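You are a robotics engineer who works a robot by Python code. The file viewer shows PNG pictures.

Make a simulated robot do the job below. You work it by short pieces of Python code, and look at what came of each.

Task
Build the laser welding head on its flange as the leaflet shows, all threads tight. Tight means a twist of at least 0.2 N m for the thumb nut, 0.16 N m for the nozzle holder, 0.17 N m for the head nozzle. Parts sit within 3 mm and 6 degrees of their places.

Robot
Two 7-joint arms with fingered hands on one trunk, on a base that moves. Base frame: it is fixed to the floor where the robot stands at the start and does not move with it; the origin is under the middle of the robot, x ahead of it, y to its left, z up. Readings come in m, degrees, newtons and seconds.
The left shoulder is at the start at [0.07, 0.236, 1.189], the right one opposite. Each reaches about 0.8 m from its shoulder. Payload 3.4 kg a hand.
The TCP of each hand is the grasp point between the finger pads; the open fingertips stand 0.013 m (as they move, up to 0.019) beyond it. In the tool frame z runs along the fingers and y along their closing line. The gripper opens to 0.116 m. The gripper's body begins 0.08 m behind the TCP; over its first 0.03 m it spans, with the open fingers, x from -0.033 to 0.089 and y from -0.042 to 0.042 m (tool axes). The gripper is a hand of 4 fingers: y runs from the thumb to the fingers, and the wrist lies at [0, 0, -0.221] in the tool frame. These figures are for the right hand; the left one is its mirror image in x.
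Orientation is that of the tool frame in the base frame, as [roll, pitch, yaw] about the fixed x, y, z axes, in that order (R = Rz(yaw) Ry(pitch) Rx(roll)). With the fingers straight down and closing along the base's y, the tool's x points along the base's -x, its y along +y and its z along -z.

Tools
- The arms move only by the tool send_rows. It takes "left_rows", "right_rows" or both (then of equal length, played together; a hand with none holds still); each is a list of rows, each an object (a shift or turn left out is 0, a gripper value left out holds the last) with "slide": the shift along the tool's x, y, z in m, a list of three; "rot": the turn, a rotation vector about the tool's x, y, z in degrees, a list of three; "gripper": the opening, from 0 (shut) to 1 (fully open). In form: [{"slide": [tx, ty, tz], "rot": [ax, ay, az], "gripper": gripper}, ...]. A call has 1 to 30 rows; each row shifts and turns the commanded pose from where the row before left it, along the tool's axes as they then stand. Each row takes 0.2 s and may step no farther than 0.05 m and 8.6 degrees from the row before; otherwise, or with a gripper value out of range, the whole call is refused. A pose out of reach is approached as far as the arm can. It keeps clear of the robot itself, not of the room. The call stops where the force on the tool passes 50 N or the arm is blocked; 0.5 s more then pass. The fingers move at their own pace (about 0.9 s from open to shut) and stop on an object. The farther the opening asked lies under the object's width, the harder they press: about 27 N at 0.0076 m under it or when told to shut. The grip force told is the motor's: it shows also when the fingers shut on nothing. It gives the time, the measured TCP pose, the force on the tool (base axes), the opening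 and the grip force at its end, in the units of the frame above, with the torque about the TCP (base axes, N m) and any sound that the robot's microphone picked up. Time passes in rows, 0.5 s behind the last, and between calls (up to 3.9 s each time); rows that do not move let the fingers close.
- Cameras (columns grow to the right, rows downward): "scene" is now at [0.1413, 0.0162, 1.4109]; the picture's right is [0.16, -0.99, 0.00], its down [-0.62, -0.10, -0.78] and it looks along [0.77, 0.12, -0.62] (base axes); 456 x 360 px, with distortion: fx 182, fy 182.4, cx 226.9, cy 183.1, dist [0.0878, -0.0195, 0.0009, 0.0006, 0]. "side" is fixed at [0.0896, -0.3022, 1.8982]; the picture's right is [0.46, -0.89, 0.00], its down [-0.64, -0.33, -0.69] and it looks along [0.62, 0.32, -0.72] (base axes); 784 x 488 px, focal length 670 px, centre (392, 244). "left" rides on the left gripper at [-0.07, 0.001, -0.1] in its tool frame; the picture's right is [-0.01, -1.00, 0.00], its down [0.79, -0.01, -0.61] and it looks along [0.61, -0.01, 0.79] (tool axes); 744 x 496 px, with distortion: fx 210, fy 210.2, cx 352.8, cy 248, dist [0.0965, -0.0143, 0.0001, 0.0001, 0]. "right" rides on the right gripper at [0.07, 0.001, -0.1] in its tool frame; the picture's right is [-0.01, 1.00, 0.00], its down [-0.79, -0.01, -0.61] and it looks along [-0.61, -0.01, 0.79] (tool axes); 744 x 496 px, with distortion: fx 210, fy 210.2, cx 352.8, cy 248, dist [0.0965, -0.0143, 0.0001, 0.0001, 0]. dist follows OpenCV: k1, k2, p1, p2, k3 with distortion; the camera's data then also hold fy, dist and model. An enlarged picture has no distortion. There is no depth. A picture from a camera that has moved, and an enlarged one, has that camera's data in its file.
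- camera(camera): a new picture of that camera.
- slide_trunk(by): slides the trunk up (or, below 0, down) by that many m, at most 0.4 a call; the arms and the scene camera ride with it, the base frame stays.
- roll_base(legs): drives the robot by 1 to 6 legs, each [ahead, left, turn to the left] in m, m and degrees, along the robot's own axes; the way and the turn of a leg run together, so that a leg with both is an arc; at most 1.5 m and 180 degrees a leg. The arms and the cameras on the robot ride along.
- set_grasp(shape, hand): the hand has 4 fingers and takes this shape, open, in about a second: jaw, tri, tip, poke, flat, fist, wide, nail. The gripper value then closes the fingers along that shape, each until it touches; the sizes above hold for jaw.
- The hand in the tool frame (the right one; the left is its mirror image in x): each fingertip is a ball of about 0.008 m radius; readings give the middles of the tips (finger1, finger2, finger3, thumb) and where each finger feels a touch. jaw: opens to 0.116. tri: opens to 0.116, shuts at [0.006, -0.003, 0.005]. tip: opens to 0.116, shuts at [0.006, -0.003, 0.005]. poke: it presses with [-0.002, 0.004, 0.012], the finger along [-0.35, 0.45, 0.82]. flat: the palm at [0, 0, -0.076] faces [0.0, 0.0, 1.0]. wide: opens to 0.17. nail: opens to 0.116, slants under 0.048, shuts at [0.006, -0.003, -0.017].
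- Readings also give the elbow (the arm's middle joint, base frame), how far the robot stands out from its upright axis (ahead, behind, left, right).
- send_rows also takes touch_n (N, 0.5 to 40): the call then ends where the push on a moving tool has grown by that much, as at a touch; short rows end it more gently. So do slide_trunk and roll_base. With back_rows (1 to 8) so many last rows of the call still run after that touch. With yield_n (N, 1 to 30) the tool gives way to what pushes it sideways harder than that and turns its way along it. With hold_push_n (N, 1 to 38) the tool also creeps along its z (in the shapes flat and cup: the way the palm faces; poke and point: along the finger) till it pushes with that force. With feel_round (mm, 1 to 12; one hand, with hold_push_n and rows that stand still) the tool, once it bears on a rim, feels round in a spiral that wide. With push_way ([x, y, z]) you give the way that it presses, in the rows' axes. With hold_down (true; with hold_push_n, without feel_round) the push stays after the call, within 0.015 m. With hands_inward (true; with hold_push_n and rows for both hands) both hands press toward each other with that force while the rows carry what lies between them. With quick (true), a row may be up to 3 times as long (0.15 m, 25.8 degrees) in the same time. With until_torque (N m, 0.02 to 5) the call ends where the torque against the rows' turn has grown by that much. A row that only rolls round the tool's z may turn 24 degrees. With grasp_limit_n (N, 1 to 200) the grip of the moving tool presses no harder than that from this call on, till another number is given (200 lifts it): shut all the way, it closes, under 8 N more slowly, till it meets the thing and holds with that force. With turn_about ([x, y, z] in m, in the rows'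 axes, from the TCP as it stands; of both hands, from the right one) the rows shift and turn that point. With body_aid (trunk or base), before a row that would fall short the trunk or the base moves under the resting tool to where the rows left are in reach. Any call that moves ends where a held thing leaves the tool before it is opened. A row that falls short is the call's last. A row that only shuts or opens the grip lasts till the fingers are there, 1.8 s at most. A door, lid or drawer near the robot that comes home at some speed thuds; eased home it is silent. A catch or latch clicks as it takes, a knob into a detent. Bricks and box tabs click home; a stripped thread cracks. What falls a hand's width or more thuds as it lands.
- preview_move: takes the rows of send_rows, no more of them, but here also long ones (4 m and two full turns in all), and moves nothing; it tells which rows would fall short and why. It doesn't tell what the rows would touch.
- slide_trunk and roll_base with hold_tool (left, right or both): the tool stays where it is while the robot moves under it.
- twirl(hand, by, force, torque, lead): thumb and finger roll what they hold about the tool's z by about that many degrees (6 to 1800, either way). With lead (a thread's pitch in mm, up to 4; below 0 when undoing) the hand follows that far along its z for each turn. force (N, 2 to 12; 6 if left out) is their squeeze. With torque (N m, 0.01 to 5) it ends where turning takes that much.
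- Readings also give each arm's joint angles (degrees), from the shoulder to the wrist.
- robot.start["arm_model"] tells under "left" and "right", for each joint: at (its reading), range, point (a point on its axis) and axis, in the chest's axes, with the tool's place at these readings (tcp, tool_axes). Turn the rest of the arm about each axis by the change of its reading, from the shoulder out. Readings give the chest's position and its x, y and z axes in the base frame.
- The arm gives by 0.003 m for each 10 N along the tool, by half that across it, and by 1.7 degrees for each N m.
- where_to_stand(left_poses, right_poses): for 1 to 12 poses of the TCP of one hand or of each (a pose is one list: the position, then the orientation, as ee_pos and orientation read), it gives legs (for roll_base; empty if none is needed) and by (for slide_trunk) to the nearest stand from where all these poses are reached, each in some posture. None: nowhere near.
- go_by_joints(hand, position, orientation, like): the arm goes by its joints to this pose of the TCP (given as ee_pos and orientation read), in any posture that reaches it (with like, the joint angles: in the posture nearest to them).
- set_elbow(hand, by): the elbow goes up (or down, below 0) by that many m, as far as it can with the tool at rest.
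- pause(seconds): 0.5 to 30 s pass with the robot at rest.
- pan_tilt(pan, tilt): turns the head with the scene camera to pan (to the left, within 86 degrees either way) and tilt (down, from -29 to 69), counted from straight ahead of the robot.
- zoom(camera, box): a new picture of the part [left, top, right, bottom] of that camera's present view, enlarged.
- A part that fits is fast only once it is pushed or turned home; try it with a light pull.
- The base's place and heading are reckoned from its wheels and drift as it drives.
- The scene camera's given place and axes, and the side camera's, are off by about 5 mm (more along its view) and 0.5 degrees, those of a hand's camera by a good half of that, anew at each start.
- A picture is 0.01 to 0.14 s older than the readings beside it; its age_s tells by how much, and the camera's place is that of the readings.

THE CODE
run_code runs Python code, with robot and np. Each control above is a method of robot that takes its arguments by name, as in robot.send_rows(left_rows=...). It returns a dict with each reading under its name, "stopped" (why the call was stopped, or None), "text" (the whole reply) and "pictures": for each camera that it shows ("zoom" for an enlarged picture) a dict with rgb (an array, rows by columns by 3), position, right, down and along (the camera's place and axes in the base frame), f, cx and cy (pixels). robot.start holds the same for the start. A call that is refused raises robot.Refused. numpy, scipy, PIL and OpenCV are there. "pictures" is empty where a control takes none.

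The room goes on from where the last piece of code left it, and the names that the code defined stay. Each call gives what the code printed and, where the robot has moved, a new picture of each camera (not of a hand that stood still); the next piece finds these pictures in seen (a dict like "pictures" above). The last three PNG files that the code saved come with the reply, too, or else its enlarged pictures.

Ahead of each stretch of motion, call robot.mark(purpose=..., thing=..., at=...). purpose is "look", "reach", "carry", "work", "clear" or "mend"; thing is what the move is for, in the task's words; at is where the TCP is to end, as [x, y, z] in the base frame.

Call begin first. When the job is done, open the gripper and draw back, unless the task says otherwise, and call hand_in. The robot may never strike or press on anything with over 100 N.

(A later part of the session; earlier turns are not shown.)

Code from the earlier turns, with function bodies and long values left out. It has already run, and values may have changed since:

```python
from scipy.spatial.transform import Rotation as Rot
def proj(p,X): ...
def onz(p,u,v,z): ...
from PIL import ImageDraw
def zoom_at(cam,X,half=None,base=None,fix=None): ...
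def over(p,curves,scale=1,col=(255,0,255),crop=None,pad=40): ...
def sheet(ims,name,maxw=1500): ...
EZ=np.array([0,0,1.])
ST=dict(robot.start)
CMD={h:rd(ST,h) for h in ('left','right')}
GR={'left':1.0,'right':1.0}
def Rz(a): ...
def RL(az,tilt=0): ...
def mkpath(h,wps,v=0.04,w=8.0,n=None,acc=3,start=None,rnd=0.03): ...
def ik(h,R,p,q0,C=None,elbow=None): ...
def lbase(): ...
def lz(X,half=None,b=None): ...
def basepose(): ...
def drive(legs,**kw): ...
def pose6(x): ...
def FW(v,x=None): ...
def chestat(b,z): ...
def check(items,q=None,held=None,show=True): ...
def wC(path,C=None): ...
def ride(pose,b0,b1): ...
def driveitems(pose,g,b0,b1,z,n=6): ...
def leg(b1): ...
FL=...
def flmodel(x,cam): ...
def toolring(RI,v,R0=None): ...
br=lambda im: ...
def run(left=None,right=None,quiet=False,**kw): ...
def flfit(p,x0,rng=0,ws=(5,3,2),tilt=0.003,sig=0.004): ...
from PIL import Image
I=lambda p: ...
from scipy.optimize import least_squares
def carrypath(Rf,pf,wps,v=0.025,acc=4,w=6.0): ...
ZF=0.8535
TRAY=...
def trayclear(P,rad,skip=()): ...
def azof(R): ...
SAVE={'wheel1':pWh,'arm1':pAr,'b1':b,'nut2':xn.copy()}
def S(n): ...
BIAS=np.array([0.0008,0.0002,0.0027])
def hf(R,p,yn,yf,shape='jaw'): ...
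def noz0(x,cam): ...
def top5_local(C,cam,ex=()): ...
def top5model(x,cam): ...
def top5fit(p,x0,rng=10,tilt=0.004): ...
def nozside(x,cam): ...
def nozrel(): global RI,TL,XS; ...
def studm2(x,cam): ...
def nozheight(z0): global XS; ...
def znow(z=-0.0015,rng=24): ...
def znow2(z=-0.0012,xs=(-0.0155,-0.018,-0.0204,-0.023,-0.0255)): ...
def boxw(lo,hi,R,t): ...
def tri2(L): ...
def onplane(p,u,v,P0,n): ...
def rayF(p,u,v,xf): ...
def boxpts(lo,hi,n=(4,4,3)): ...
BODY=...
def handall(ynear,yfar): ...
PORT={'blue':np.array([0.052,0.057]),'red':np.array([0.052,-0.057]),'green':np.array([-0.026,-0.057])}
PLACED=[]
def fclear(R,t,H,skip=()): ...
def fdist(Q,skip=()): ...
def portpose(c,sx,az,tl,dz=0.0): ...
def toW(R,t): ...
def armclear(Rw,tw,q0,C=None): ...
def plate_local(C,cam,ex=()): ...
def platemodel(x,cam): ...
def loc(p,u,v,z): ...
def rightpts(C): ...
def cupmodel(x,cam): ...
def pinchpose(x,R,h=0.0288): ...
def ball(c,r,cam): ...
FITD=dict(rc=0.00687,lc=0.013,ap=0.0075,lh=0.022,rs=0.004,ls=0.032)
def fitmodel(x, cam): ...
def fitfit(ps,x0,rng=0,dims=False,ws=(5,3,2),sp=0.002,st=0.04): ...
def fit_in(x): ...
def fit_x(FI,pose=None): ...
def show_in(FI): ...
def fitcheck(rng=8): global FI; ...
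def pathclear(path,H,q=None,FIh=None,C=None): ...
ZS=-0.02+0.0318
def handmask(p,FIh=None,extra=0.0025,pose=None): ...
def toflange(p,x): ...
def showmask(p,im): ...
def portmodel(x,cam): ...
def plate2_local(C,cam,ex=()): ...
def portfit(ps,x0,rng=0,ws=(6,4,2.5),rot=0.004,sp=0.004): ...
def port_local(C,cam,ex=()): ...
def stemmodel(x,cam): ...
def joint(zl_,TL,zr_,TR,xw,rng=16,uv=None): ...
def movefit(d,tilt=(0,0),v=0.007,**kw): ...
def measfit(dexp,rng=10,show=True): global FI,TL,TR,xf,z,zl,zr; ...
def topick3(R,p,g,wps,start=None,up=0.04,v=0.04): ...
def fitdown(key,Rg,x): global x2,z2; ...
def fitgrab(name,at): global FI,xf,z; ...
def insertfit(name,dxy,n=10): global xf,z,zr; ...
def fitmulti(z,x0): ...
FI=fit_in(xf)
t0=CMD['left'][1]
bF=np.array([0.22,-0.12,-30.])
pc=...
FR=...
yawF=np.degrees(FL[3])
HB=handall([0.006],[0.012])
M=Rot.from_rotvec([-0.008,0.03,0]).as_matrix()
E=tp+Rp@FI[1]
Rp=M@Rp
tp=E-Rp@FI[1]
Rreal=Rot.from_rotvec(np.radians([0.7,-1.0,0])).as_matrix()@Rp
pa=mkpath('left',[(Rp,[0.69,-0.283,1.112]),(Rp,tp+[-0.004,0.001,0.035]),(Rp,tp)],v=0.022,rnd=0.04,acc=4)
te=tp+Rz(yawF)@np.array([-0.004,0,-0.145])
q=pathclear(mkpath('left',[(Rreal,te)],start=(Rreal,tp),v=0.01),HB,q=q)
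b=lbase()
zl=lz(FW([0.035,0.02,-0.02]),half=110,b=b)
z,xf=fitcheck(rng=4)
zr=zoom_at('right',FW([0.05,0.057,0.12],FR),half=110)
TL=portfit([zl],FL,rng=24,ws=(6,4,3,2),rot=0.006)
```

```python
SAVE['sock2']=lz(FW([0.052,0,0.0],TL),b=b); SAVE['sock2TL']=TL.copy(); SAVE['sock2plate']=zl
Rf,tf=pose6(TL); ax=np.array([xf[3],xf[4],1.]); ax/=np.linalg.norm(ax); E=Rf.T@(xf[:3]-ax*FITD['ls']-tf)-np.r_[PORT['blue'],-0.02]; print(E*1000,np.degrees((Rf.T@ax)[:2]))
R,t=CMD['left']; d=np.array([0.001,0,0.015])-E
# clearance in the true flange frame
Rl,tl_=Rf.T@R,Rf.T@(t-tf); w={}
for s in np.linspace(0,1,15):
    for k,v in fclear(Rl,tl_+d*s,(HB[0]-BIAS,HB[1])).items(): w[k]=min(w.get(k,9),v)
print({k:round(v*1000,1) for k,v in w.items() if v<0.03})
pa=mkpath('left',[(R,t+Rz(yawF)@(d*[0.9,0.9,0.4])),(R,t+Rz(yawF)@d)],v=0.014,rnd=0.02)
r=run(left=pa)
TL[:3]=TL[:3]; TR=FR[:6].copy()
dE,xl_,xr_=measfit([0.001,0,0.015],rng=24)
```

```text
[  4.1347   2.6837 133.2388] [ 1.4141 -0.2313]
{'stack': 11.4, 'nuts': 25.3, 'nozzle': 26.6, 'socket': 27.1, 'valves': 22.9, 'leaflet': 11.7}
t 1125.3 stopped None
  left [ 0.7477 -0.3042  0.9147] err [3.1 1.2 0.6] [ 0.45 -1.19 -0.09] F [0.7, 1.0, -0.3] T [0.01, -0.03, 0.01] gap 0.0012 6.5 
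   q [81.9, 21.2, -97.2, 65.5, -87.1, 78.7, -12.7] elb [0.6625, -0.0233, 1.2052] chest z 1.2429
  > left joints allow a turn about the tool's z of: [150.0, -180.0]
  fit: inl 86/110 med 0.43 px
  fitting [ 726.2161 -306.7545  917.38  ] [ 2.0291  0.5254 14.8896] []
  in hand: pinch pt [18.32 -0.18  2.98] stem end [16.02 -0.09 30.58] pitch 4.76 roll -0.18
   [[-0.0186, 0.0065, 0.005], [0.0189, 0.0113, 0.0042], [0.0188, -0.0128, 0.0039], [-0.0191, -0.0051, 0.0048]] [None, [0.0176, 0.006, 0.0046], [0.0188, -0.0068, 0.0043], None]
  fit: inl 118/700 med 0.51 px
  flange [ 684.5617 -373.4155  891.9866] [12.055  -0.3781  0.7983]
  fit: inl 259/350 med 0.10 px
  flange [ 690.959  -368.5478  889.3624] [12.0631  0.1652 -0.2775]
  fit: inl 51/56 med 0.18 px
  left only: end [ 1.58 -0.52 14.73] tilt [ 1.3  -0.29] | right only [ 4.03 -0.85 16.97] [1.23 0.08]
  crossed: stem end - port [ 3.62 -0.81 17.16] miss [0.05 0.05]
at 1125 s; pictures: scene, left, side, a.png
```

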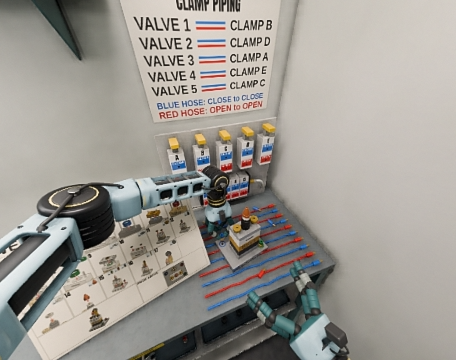

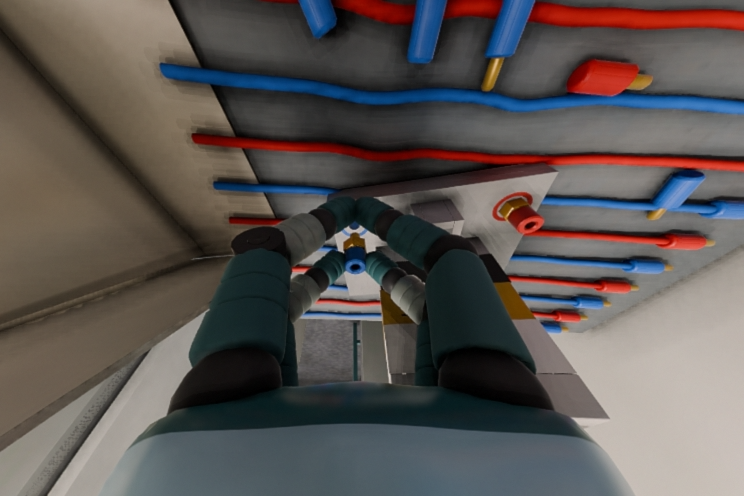

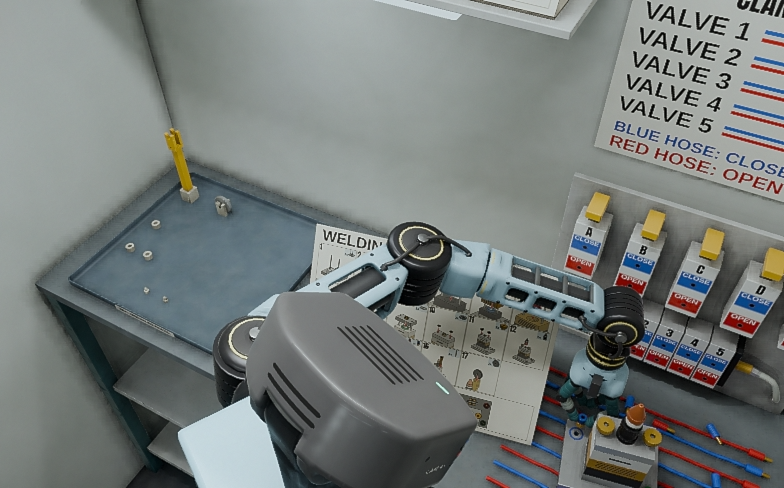

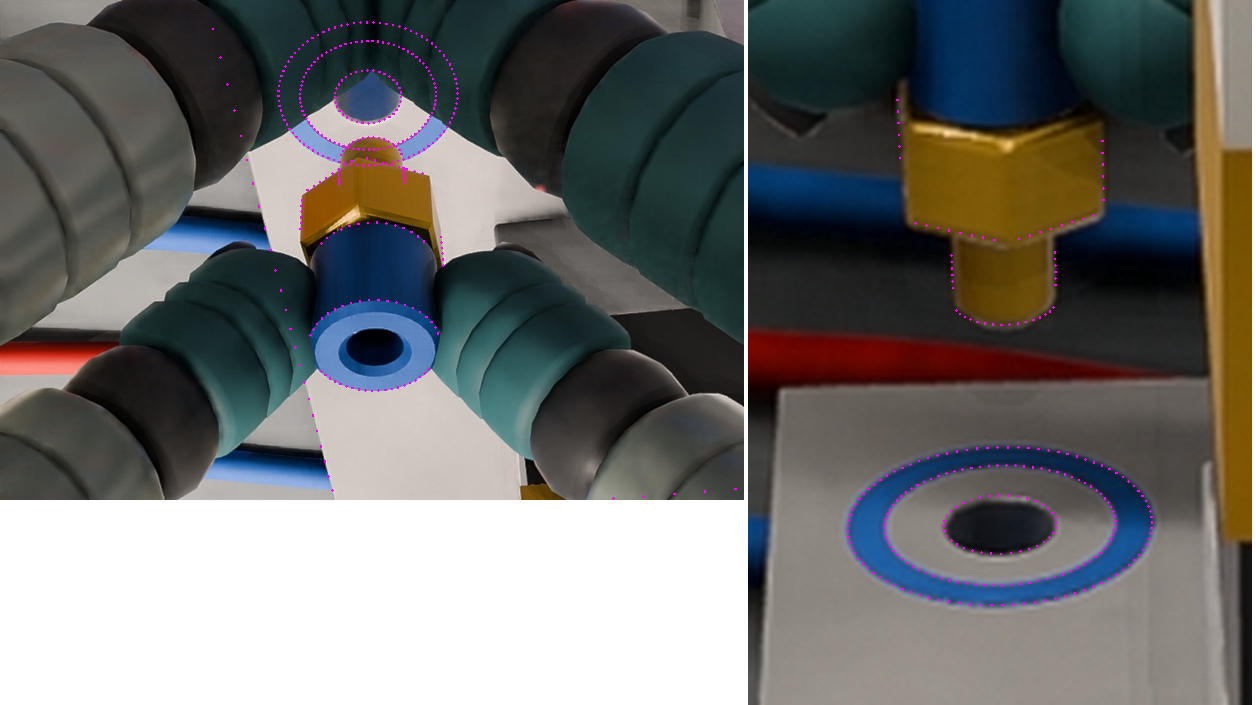

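```python
r=movefit(-dE+[0,0,0.003],tilt=(0.005,0))
dE,xl_,xr_=measfit([-0.002,0,0.0006])
```

```text
t 1126.7 stopped None
  left [ 0.7442 -0.3045  0.8997] err [ 3.5  0.9 -0.3] [ 0.49 -0.9  -0.1 ] F [-1.0, 0.5, -1.2] T [0.04, 0.02, 0.03] gap 0.0012 5.7 
   q [80.5, 21.0, -97.7, 65.4, -87.9, 77.2, -12.5] elb [0.6623, -0.0216, 1.1953] chest z 1.2429
  > left joints allow a turn about the tool's z of: [160.0, -180.0]
  fit: inl 81/110 med 0.32 px
  fitting [ 722.5452 -306.736   903.387 ] [ 1.6069  0.3427 14.3833] []
  in hand: pinch pt [18.13 -0.18  2.79] stem end [15.76 -0.04 30.39] pitch 4.90 roll -0.29
   [[-0.0186, 0.0065, 0.005], [0.0189, 0.0113, 0.0042], [0.0188, -0.0128, 0.0039], [-0.0191, -0.0051, 0.0048]] [None, [0.0184, 0.0058, 0.0042], [0.0187, -0.007, 0.0035], None]
  fit: inl 173/700 med 0.31 px
  flange [ 684.6057 -373.9862  892.1834] [12.1839 -0.3111  0.7356]
  fit: inl 245/350 med 0.11 px
  flange [ 690.9601 -368.5207  889.3424] [12.0492  0.1841 -0.2722]
  fit: inl 46/56 med 0.22 px
  left only: end [-1.38  0.84  0.38] tilt [ 0.91 -0.32] | right only [0.77 0.54 2.42] [0.92 0.23]
  crossed: stem end - port [0.47 0.58 2.59] miss [0.04 0.04]
at 1127 s; pictures: scene, left, side, a.png
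```

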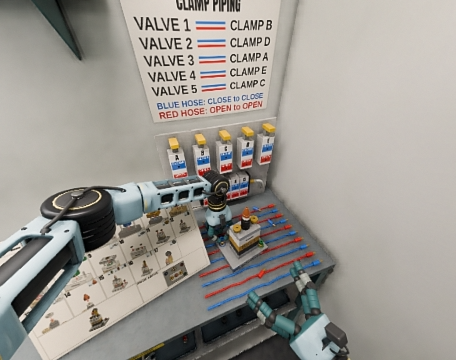

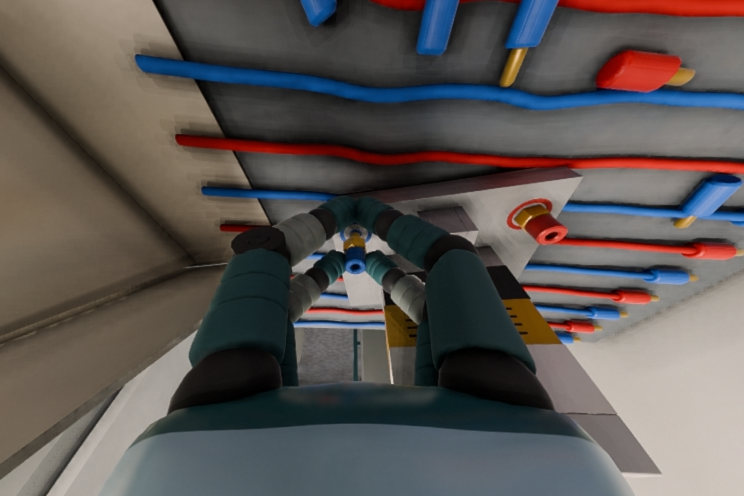

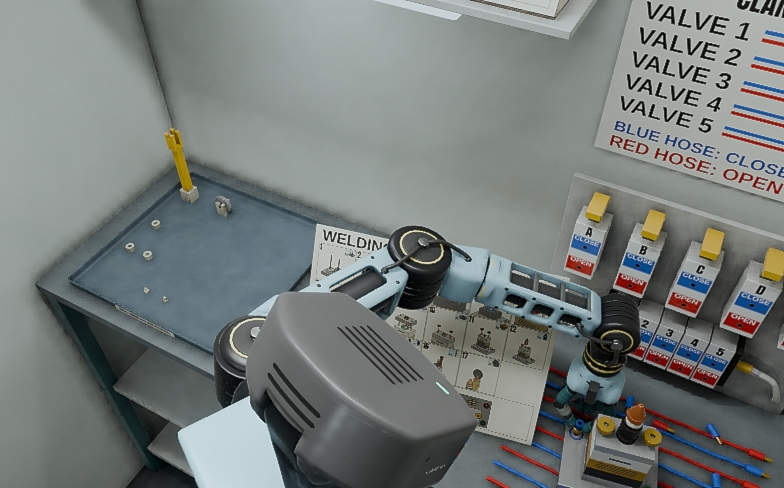

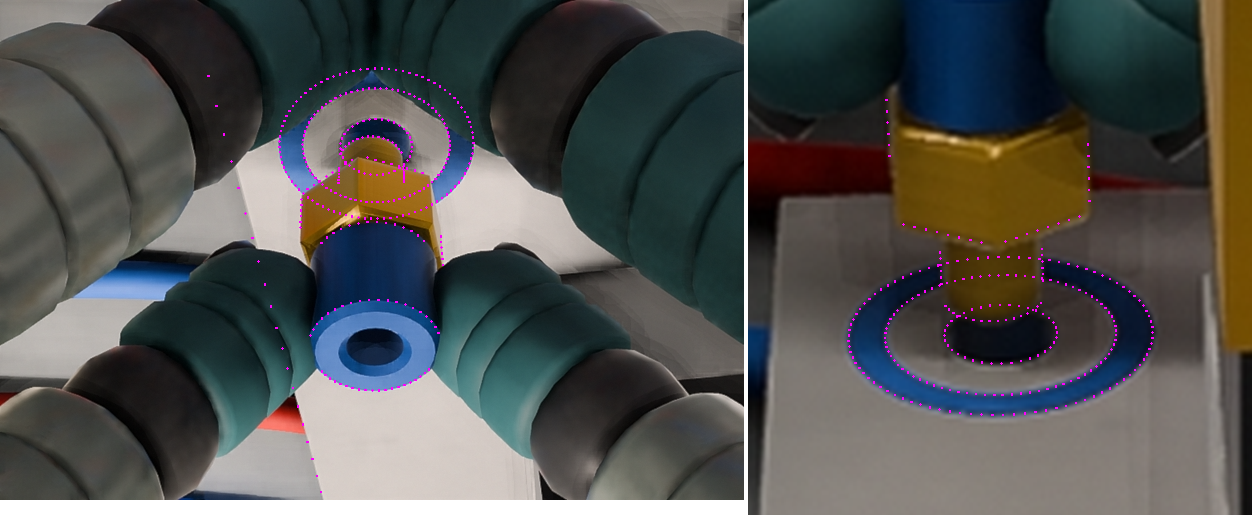

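```python
insertfit('blue fitting',[-0.0004,-0.0006])
```

```text
t 1129.7 stopped stopped in row 11 (left hand): the force on the tool changed by as much as was asked; the commanded pose now lies on the row's line, as far along as the tool got
  left [ 0.7444 -0.3053  0.8889] err [4.  0.7 0.4] [ 0.38 -0.81 -0.09] F [0.7, 0.4, 2.6] T [-0.03, 0.06, -0.02] gap 0.0012 6.3 
   q [79.2, 20.0, -98.0, 63.5, -88.2, 76.1, -13.3] elb [0.6601, -0.028, 1.1885] chest z 1.2429
  > left joints allow a turn about the tool's z of: [150.0, -180.0]
  > heard: snap
  > stopped in row 11 (left hand): the force on the tool changed by as much as was asked; the commanded pose now lies on the row's line, as far along as the tool got
[ -0.2688  -0.6691 -11.55  ] [None, [0.0178, 0.0067, 0.004], [0.0193, -0.0069, 0.0037], None]
  fit: inl 70/110 med 0.31 px
  fitting [ 723.3136 -306.9746  893.9125] [ 1.2285  0.7776 13.061 ] []
  in hand: pinch pt [17.29  0.13  0.61] stem end [14.75  0.05 28.19] pitch 5.25 roll 0.17
   [[-0.0186, 0.0065, 0.005], [0.0189, 0.0113, 0.0042], [0.0192, -0.0114, 0.0043], [-0.0191, -0.0051, 0.0048]] [None, [0.0178, 0.0067, 0.004], [0.0193, -0.0069, 0.0037], None]
at 1130 s; pictures: scene, left, side, a.png
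```

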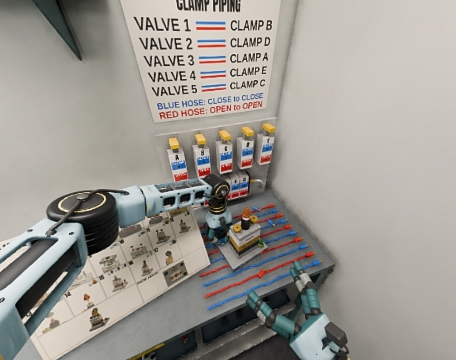

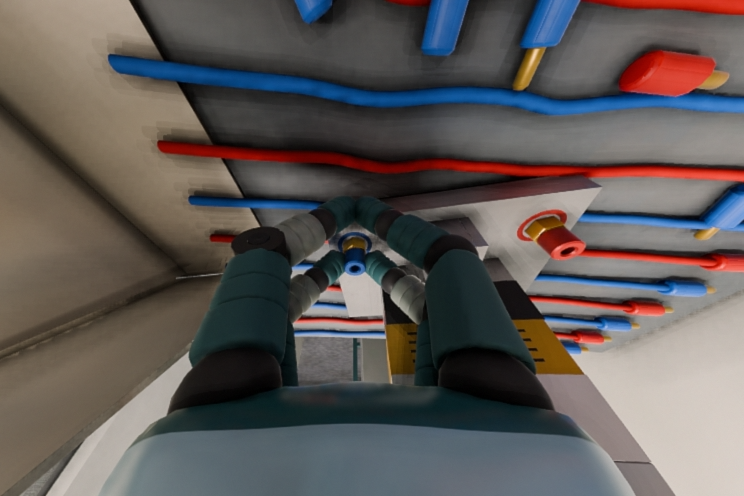

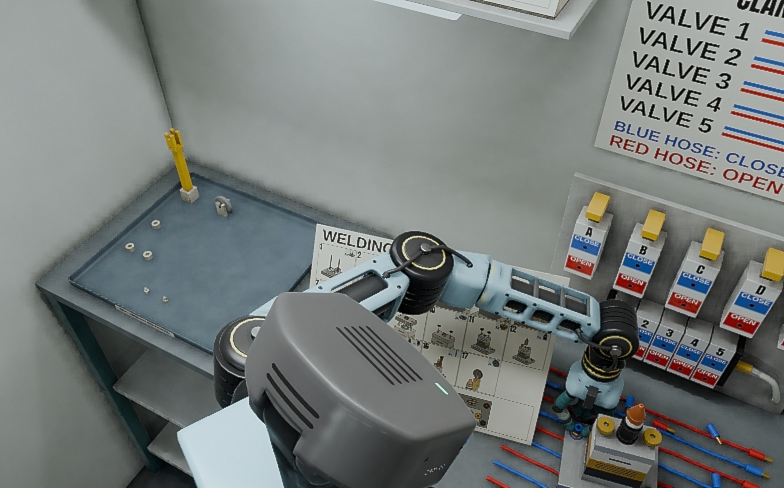

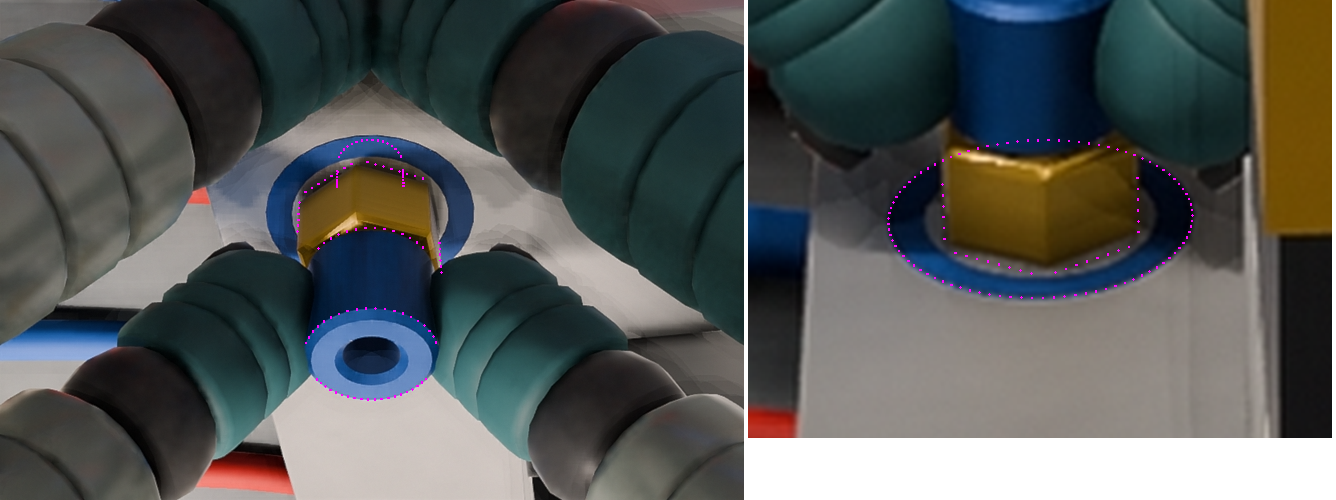

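```python
R,t=CMD['left']
r=run(left=[(R,t+EZ*0.001*i,0.0) for i in (1.5,3,4,4,4,4)])
print(r.get('left_mean force'))
zs=robot.zoom(camera='side',box=[125,120,256,202])['pictures']['zoom']; SAVE['armside']=zs
zs2=robot.zoom(camera='side',box=[150,160,281,242])['pictures']['zoom']; SAVE['wheelside']=zs2
z1=robot.zoom(camera='right',box=[120,160,244,243])['pictures']['zoom']
z2_=robot.zoom(camera='scene',box=[125,225,201,285])['pictures']['zoom']
sheet([I(zs),I(zs2),I(z1),I(z2_).resize((700,553),Image.LANCZOS)],'a.png',maxw=1600)
```

```text
t 1131.0 stopped None
  left [ 0.7447 -0.3043  0.8896] err [ 4.3  1.7 -2.9] [ 0.5 -1.  -0.2] F [0.0, 1.2, -4.2] T [0.01, -0.08, 0.02] gap 0.0011 6.0 
   q [79.5, 20.3, -98.0, 64.3, -88.4, 76.2, -12.8] elb [0.6601, -0.0259, 1.1919] chest z 1.2429
  > left joints allow a turn about the tool's z of: [150.0, -180.0]
[-0.1, 0.45, -3.6]
at 1131 s; pictures: scene, side, a.png
```

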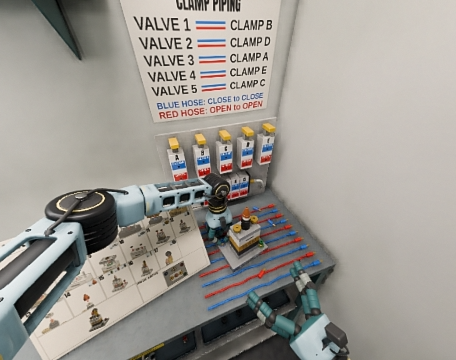

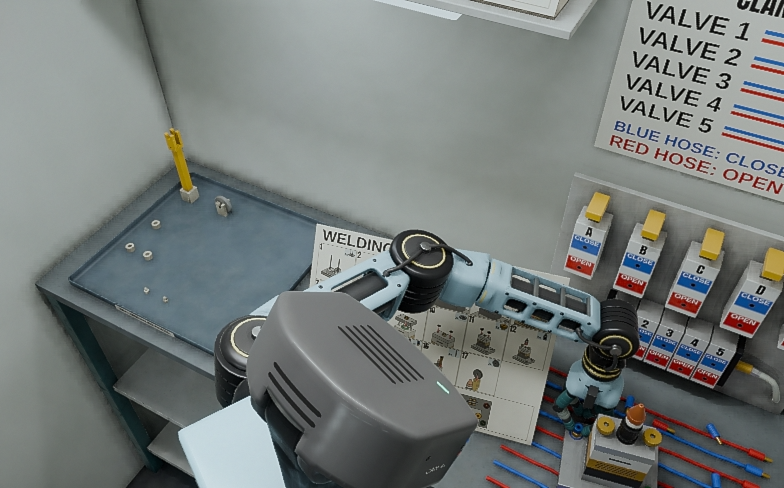

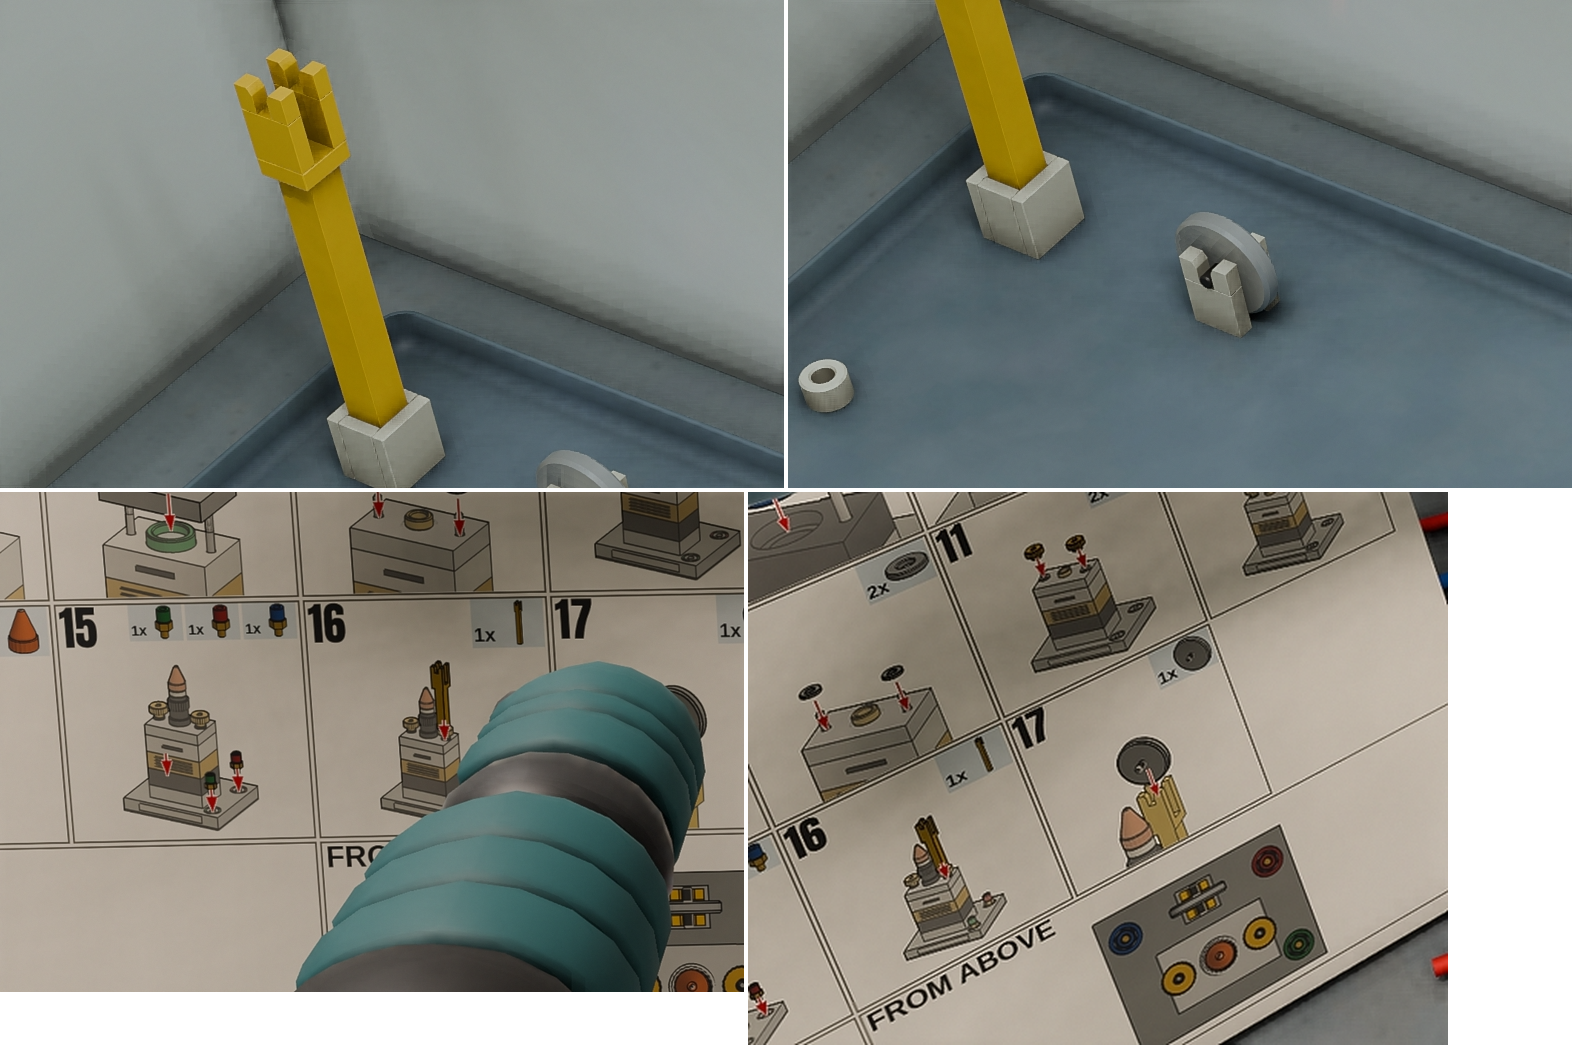

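```python
def grid(p,box,sc=4,step=20):
    im=I(p).crop(box).resize((int((box[2]-box[0])*sc),int((box[3]-box[1])*sc)),Image.LANCZOS); d=ImageDraw.Draw(im)
    for u in range(int(np.ceil(box[0]/step))*step,box[2],step): d.line([((u-box[0])*sc,0),((u-box[0])*sc,8)],fill=(255,0,255)); d.text(((u-box[0])*sc+2,8),str(u),fill=(255,0,255))
    for v in range(int(np.ceil(box[1]/step))*step,box[3],step): d.line([(0,(v-box[1])*sc),(8,(v-box[1])*sc)],fill=(255,0,255)); d.text((10,(v-box[1])*sc-4),str(v),fill=(255,0,255))
    return im
zs=SAVE['armside']
sheet([grid(zs,(220,40,370,210),5),grid(zs,(310,360,460,488),5)],'a.png',maxw=1600)
sheet([grid(SAVE['wheelside'],(370,195,510,350),5),I(SAVE['arm4'])],'b.png',maxw=1600)
S('boxedges')
```

```text
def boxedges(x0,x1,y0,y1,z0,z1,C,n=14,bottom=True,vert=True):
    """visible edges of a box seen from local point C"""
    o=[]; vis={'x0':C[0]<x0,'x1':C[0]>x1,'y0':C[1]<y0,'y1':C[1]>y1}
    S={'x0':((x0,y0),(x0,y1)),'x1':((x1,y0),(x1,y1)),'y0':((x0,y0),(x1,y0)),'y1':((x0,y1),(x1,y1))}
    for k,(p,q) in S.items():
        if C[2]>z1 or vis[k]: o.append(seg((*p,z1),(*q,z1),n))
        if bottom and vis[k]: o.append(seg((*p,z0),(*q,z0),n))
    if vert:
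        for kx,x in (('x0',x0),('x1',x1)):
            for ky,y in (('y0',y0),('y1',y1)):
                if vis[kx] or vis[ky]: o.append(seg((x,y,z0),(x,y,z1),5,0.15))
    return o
at 1131 s; pictures: a.png, b.png
```

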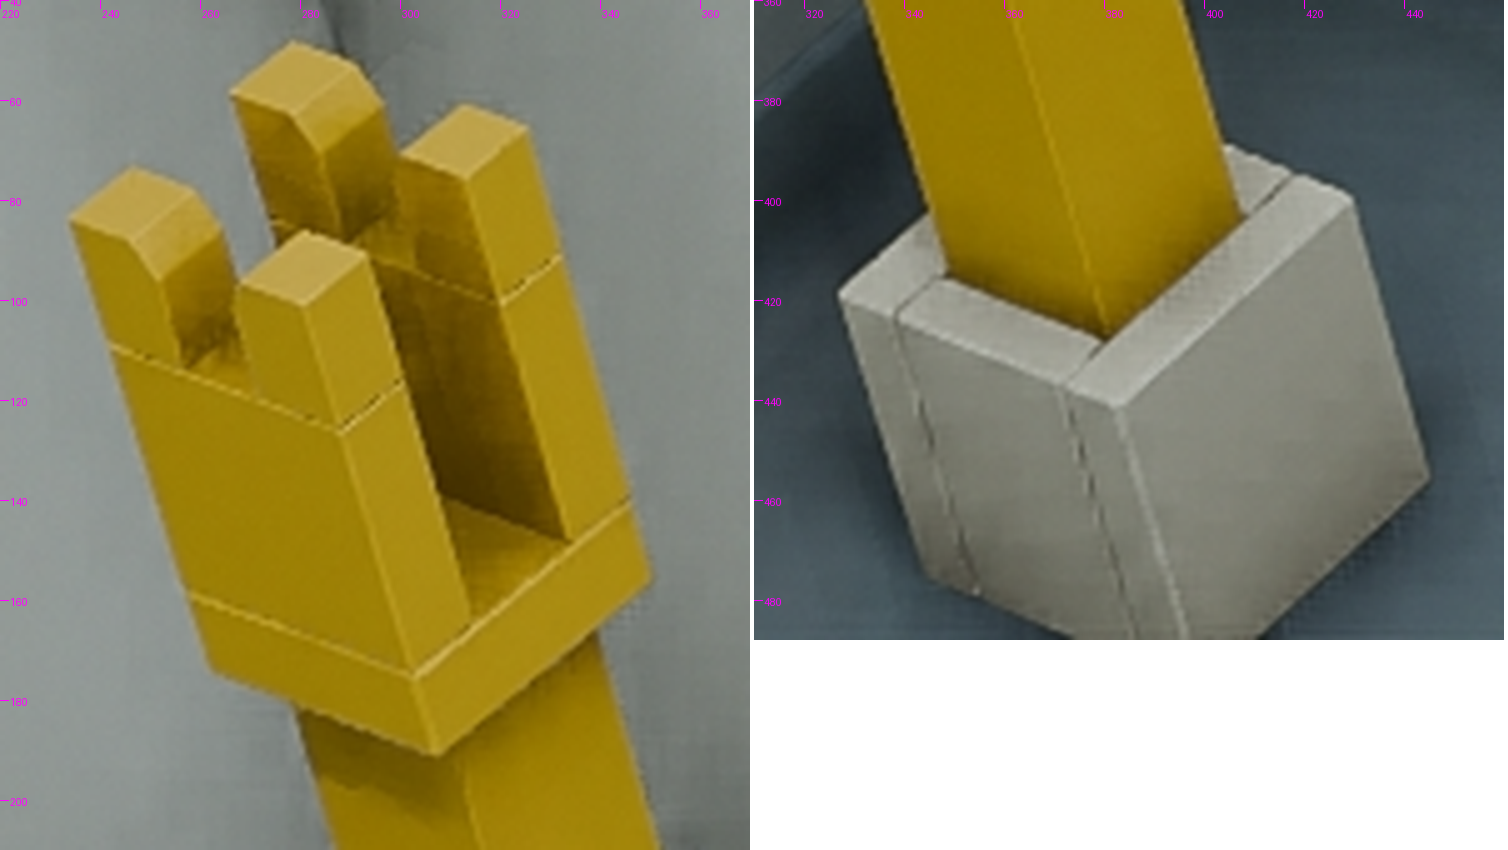

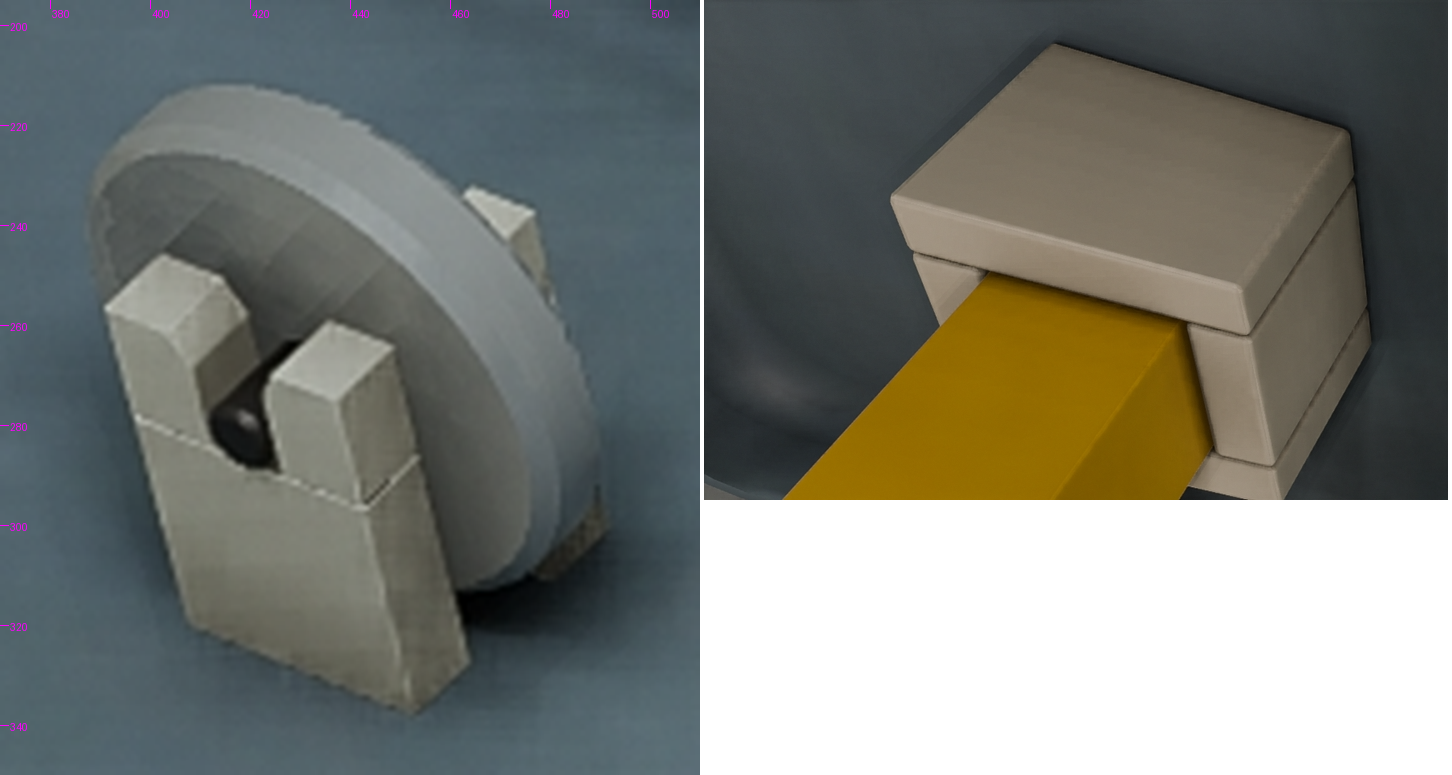

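```python
names=['X','Y','yaw','X2','Y2','fx','fy','gx','ny','H','Hn','Hb','Hc','hx','hy','hh','px','py']
p0=np.array([0.89,0.655,0,0.885,0.655,.014,.011,.006,.004,.188,.176,.15,.143,.014,.013,.026,.008,.008])
def pts(y):
    D=dict(zip(names,y)); g=lambda k:D[k]
    fx,fy,gx,ny,H,Hn,Hb,Hc,hx,hy,hh,px,py=y[5:]
    A=[((-fx,fy,H),(233.6,83.6)),((-fx,-fy,H),(280.6,100.8)),((fx,-fy,H),(325.6,65.2)),((fx,fy,H),(278.6,48)),((-gx,-fy,H),(293.4,90.2)),((gx,-fy,H),(313.4,75.4)),((-gx,fy,H),(246.4,73.4)),((gx,fy,H),(265.8,58.4)),
       ((-fx,fy,Hn),(241.6,108.4)),((-fx,-fy,Hn),(288.2,126.2)),((fx,-fy,Hn),(332.4,91)),((-fx,ny,Hn),(256.6,114)),((-fx,-ny,Hn),(272.4,120)),
       ((-fx,fy,Hb),(257.4,158.4)),((-fx,-fy,Hb),(302.8,175.6)),((fx,-fy,Hb),(346.4,139.6)),((-fx,fy,Hc),(262.4,174.4)),((-fx,-fy,Hc),(307.4,191)),((fx,-fy,Hc),(350.8,155.6)),
       ((-hx,hy,hh),(326.8,419)),((-hx,-hy,hh),(382.4,441.4)),((hx,-hy,hh),(430.2,399.4)),((-hx,hy,0),(344.8,475.6)),((hx,-hy,0),(445,456)),((-px,py,hh),(348.8,415.2)),((-px,-py,hh),(381.2,428)),((px,-py,hh),(407.8,402.8))]
    B=[((hx,-hy,0),(350,43)),((-hx,-hy,0),(646,131)),((-hx,hy,0),(668,343)),((hx,-hy,hh),(186,198)),((-hx,-hy,hh),(539,287))]
    M=Rz(np.degrees(y[2]))
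    ra=proj(SAVE['armside'],np.array([a for a,_ in A])@M.T+[y[0],y[1],ZF])-np.array([b for _,b in A])
    rb=proj(SAVE['arm4'],np.array([a for a,_ in B])@M.T+[y[3],y[4],ZF])-np.array([b for _,b in B])
    return np.r_[ra.ravel(),rb.ravel()/4]
s=least_squares(pts,p0,x_scale=0.001); print({k:round(v*1000,1) for k,v in zip(names,s.x)},np.degrees(s.x[2]),np.round(s.fun,1))
AD=dict(zip(names,s.x))
# wheel stand
wn=['X','Y','yaw','fx','fy','gx','ny','H','Hn']
def wpts(y):
    fx,fy,gx,ny,H,Hn=y[3:]; c=lambda X,Y:(370+X/5,195+Y/5)
    A=[((-fx,fy,H),c(105,306)),((-fx,-fy,H),c(337,400)),((-gx,-fy,H),c(393,346)),((-gx,fy,H),c(163,254)),((fx,-fy,H),c(535,211)),((-fx,fy,Hn),c(135,415)),((-fx,-fy,Hn),c(366,510)),((-gx,-fy,Hn),c(417,455)),
       ((-fx,fy,0),c(190,626)),((-fx,-fy,0),c(413,716)),((-gx,-fy,0),c(470,660)),((fx,-fy,0),c(608,526)),((gx,-fy,0),c(550,580)),((-fx,ny,Hn),c(214,447)),((-fx,-ny,Hn),c(284,476))]
    return (proj(SAVE['wheelside'],np.array([a for a,_ in A])@Rz(np.degrees(y[2])).T+[y[0],y[1],ZF])-np.array([b for _,b in A])).ravel()
s=least_squares(wpts,[0.895,0.56,0,.014,.011,.006,.004,.033,.02],x_scale=0.001); print({k:round(v*1000,1) for k,v in zip(wn,s.x)},np.degrees(s.x[2]),np.round(s.fun,1)); WD=dict(zip(wn,s.x))
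```

```text
{'X': np.float64(902.2), 'Y': np.float64(641.9), 'yaw': np.float64(-9.0), 'X2': np.float64(886.9), 'Y2': np.float64(659.1), 'fx': np.float64(11.9), 'fy': np.float64(10.7), 'gx': np.float64(5.1), 'ny': np.float64(3.6), 'H': np.float64(187.5), 'Hn': np.float64(176.5), 'Hb': np.float64(154.3), 'Hc': np.float64(147.1), 'hx': np.float64(13.6), 'hy': np.float64(13.7), 'hh': np.float64(29.3), 'px': np.float64(7.9), 'py': np.float64(8.0)} -0.5139145437478448 [ 0.8 -0.   0.6 -0.1  0.1 -0.4  0.5  0.1  0.5  0.2 -0.2 -0.5  0.8  0.   0.7 -0.3  0.3  0.3  0.4 -0.4  0.3 -1.1  0.7  0.3  0.7  0.1 -0.5  0.   0.3
 -0.   0.2 -0.  -0.7 -0.2  0.3  0.4  0.2 -0.2 -0.5  0.2  0.   0.  -1.7  0.3 -1.3  0.2 -0.8  0.3 -1.  -0.1 -0.8 -0.1 -0.6  1.  -0.3 -0.5  0.3 -0.2
 -0.5  0.4  0.3 -0.3  0.1  0.8]
{'X': np.float64(901.0), 'Y': np.float64(542.6), 'yaw': np.float64(-14.5), 'fx': np.float64(11.8), 'fy': np.float64(10.8), 'gx': np.float64(5.1), 'ny': np.float64(3.3), 'H': np.float64(32.6), 'Hn': np.float64(21.5)} -0.8311640259189558 [ 0.3  0.3 -0.1 -0.1 -0.  -0.1  0.1 -0.  -0.3 -0.1 -0.1  0.2 -0.6 -0.3  0.5 -0.2 -0.4 -0.5  0.3 -0.1 -0.   0.3 -0.1  0.1  0.6  0.  -0.1  0.2 -0.
  0.1]
at 1131 s; pictures: none, as the robot has not moved
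```

```python
zs=SAVE['armside']
sheet([br(grid(zs,(330,200,784,440),3,step=40)),br(I(SAVE['gb1']))],'a.png')
for uv in [(362,236),(500,291),(700,372),(780,404),(200,360),(60,474)]:
    print(uv,np.round(onz(zs,*uv,0.852)-[AD['X'],AD['Y'],0],4))
print(BODY.min(0),BODY.max(0)); print(np.round(BODY[BODY[:,0]<-0.06]*1000))
for b in ([0.245,0.17,-30],[0.245,0.2,-30],[0.25,0.22,-30],[0.25,0.2,-25],[0.25,0.2,-20]):
    C=chestat(np.array(b,float),1.245); out=[]
    for zz in (0.99,1.07):
        R=RL(0,3); q,e,el=ik('left',R,np.array([0.91,0.657,zz]),np.array([94,110,-100,60,-93,85,-90.]),C); out.append((np.round(q),round(e,1),np.round(el,2)))
    print(b,out)
```

```text
(362, 236) [0.1075 0.1044 0.852 ]
(500, 291) [0.1053 0.0313 0.852 ]
(700, 372) [ 0.1015 -0.0714  0.852 ]
(780, 404) [ 0.1002 -0.1111  0.852 ]
(200, 360) [0.0155 0.1112 0.852 ]
(60, 474) [-0.0622  0.1139  0.852 ]
[-0.089 -0.041 -0.127] [ 0.049  0.041 -0.078]
[[ -89.  -13. -120.]
 [ -89.  -13. -104.]
 [ -89.  -13.  -87.]
 [ -89.    0. -120.]
 [ -89.    0. -104.]
 [ -89.    0.  -87.]
 [ -89.   13. -120.]
 [ -89.   13. -104.]
 [ -89.   13.  -87.]
 [ -78.  -13. -120.]
 [ -78.  -13. -104.]
 [ -78.  -13.  -87.]
 [ -78.    0. -120.]
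 [ -78.    0. -104.]
 [ -78.    0.  -87.]
 [ -78.   13. -120.]
 [ -78.   13. -104.]
 [ -78.   13.  -87.]
 [ -66.  -13. -120.]
 [ -66.  -13. -104.]
 [ -66.  -13.  -87.]
 [ -66.    0. -120.]
 [ -66.    0. -104.]
 [ -66.    0.  -87.]
 [ -66.   13. -120.]
 [ -66.   13. -104.]
 [ -66.   13.  -87.]]
[0.245, 0.17, -30] [(array([  85.,   77.,  -97.,   26.,  -80.,   82., -111.]), np.float64(0.1), array([0.63, 0.52, 1.24])), (array([ 103.,   76.,  -96.,   25.,  -93.,   93., -112.]), np.float64(0.1), array([0.63, 0.52, 1.26]))]
[0.245, 0.2, -30] [(array([  90.,   83., -100.,   42.,  -82.,   81., -101.]), np.float64(0.0), array([0.61, 0.57, 1.24])), (array([ 103.,   83.,  -94.,   42.,  -94.,   94., -101.]), np.float64(0.0), array([0.61, 0.57, 1.26]))]
[0.25, 0.22, -30] [(array([  92.,   86., -100.,   51.,  -84.,   81.,  -95.]), np.float64(0.0), array([0.6 , 0.6 , 1.24])), (array([102.,  86., -93.,  51., -95.,  94., -95.]), np.float64(0.0), array([0.6 , 0.6 , 1.25]))]
[0.25, 0.2, -25] [(array([  89.,   75.,  -98.,   41.,  -83.,   81., -100.]), np.float64(0.0), array([0.61, 0.58, 1.24])), (array([ 101.,   75.,  -96.,   40.,  -92.,   93., -100.]), np.float64(0.0), array([0.61, 0.58, 1.26]))]
[0.25, 0.2, -20] [(array([  87.,   65.,  -95.,   33.,  -83.,   82., -102.]), np.float64(0.0), array([0.61, 0.57, 1.24])), (array([  99.,   64.,  -96.,   33.,  -89.,   92., -102.]), np.float64(0.0), array([0.61, 0.57, 1.27]))]
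at 1131 s; pictures: a.png
```

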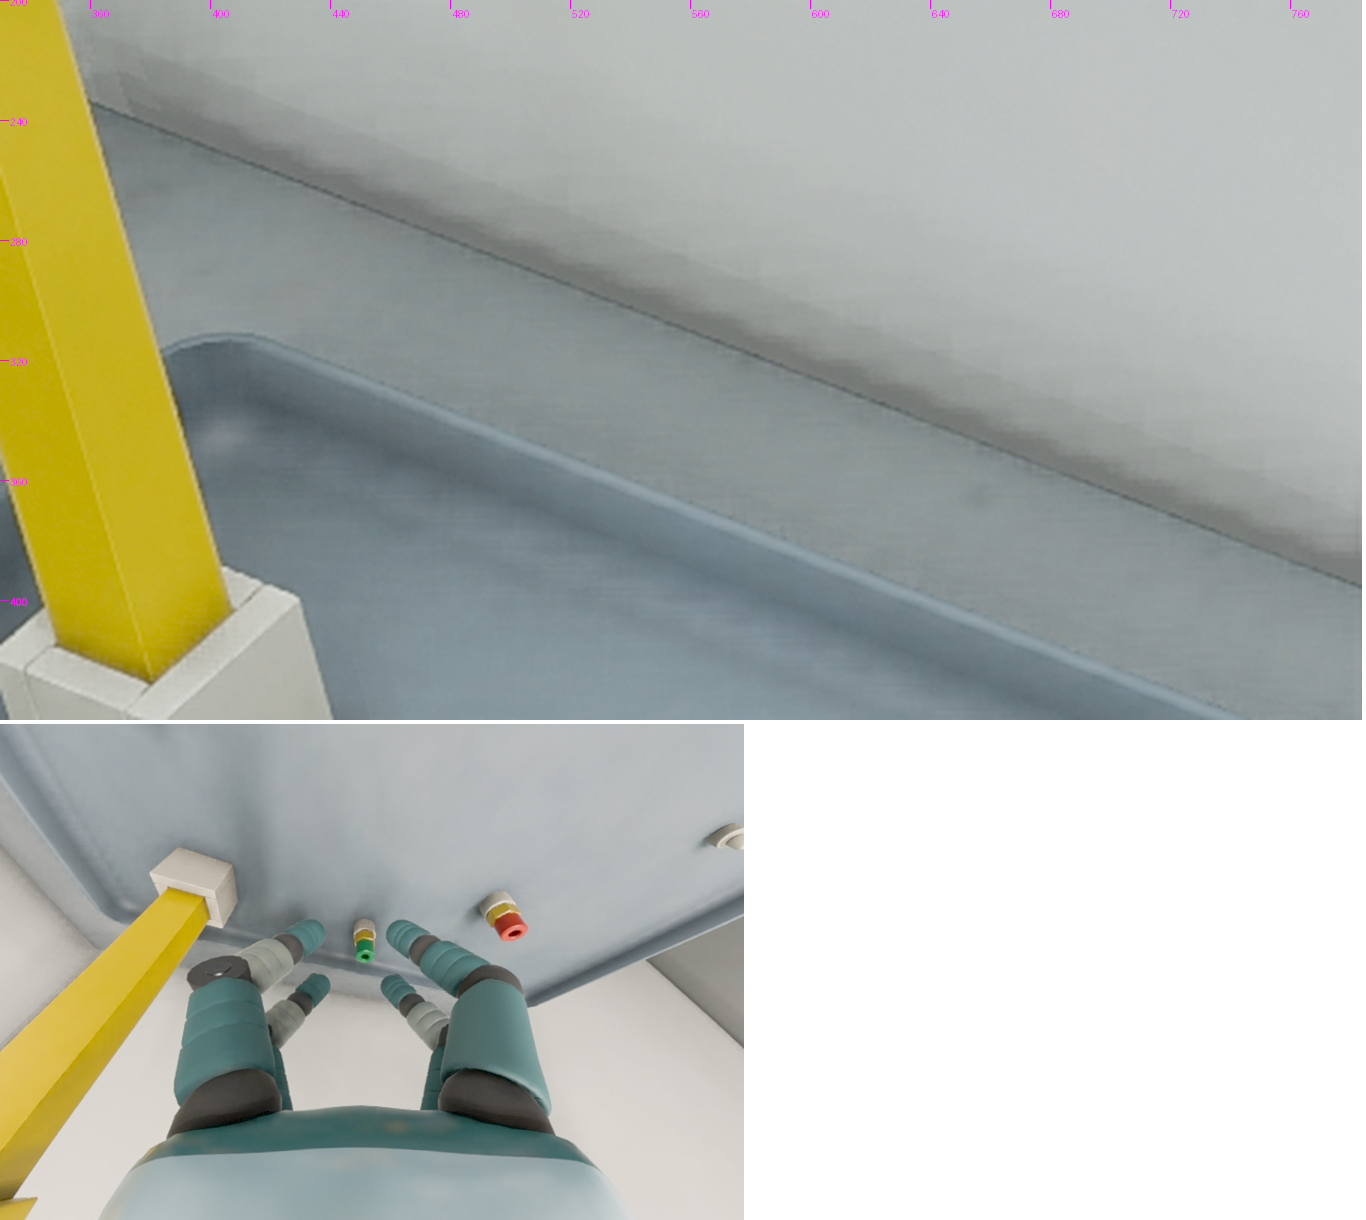

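```python
PLACED.append('blue')
R,t=CMD['left']; FL[:4]=TL[:4]+np.r_[-0.002,0,-0.002,0]; yawF=np.degrees(FL[3])
g0=GR['left']; GR['left']=0.16
pa=mkpath('left',[(R,t+[0.001,0,0.025],0.17),(R,t+[0.003,0.002,0.17],0.18),(RL(2,-2),[0.70,-0.285,1.11],0.24),(RL(0,2),[0.63,-0.235,1.115],0.34)],v=0.032,rnd=0.025); GR['left']=g0
pa=[(R,t-EZ*0.002,0.16),(R,t-EZ*0.002,0.16)]+pa
q=pathclear(pa[3:10],handall([0.018],[0.018])); q=pathclear(pa[10:],handall([0.028],[0.028]),q=q)
b0=basepose(); zc=ST['chest position'][2]; bT=np.array([0.25,0.21,-30.])
q=check(driveitems(pa[-1][:2],0.34,b0,bT,zc),q)
st=ride(pa[-1][:2],b0,bT); Ra=RL(-0.5,7); print(TRAY)
ph=np.array([0.862,0.659,1.072])
pb=mkpath('left',[(RL(0,4),[0.68,0.28,1.115],0.36),(Ra,[0.78,0.58,1.09],0.36),(Ra,ph,0.36)],start=st,v=0.04,rnd=0.06)
q=check(wC(pb,chestat(bT,zc)),q)
for R_,p_,g_ in pb[-6:]: print(np.round(p_,3),{k:round(v*1000) for k,v in trayclear(*hf(R_,p_,[0.029],[0.029])).items() if v<0.08})
```

```text
7 ik 0.0 [ 97.  26. -90.  75. -80.  94.  -7.] {'stack': (11.2, 0), 'nuts': (28.2, 0), 'nozzle': (24.9, 1), 'socket': (24.6, 0), 'plate': (36.1, 0), 'valves': (23.0, 4), 'leaflet': (8.0, 0), 'blue': (19.3, 0), 'Aleaflet': (37.0, 0)}
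6 ik 0.0 [103.  39. -88. 112. -78.  96.  14.] {}
n 6 ik err 0.0 dq 1 qmin [103.  39. -88. 111. -78.  96.  13.] qmax [103.  39. -88. 111. -78.  96.  13.] end [103.  39. -88. 111. -78.  96.  13.] 
   {}
{'wheel': (np.float64(0.8828512884779389), np.float64(0.5646356709681191)), 'arm': (np.float64(0.8788512884779389), np.float64(0.659635670968119))}
n 19 ik err 0.0 dq 10 qmin [102.  41. -90.  73. -96.  94. -90.] qmax [105. 117. -85. 135. -78. 104.  13.] end [102. 102. -90.  73. -96.  94. -90.] 
   {'hand-leaflet': (0.04, 3), 'hand-wallL': (0.044, 18), 'hand-wallB': (0.047, 18), 'hand-yellowarm': (0.015, 18)}
[0.772 0.555 1.092] {}
[0.789 0.586 1.088] {'arm': 69}
[0.814 0.613 1.083] {'arm': 39}
[0.839 0.636 1.077] {'arm': 23, 'wallL': 66}
[0.855 0.652 1.074] {'arm': 20, 'wallB': 77, 'wallL': 51}
[0.862 0.659 1.072] {'arm': 21, 'wallB': 70, 'wallL': 44}
at 1131 s; pictures: none, as the robot has not moved
```

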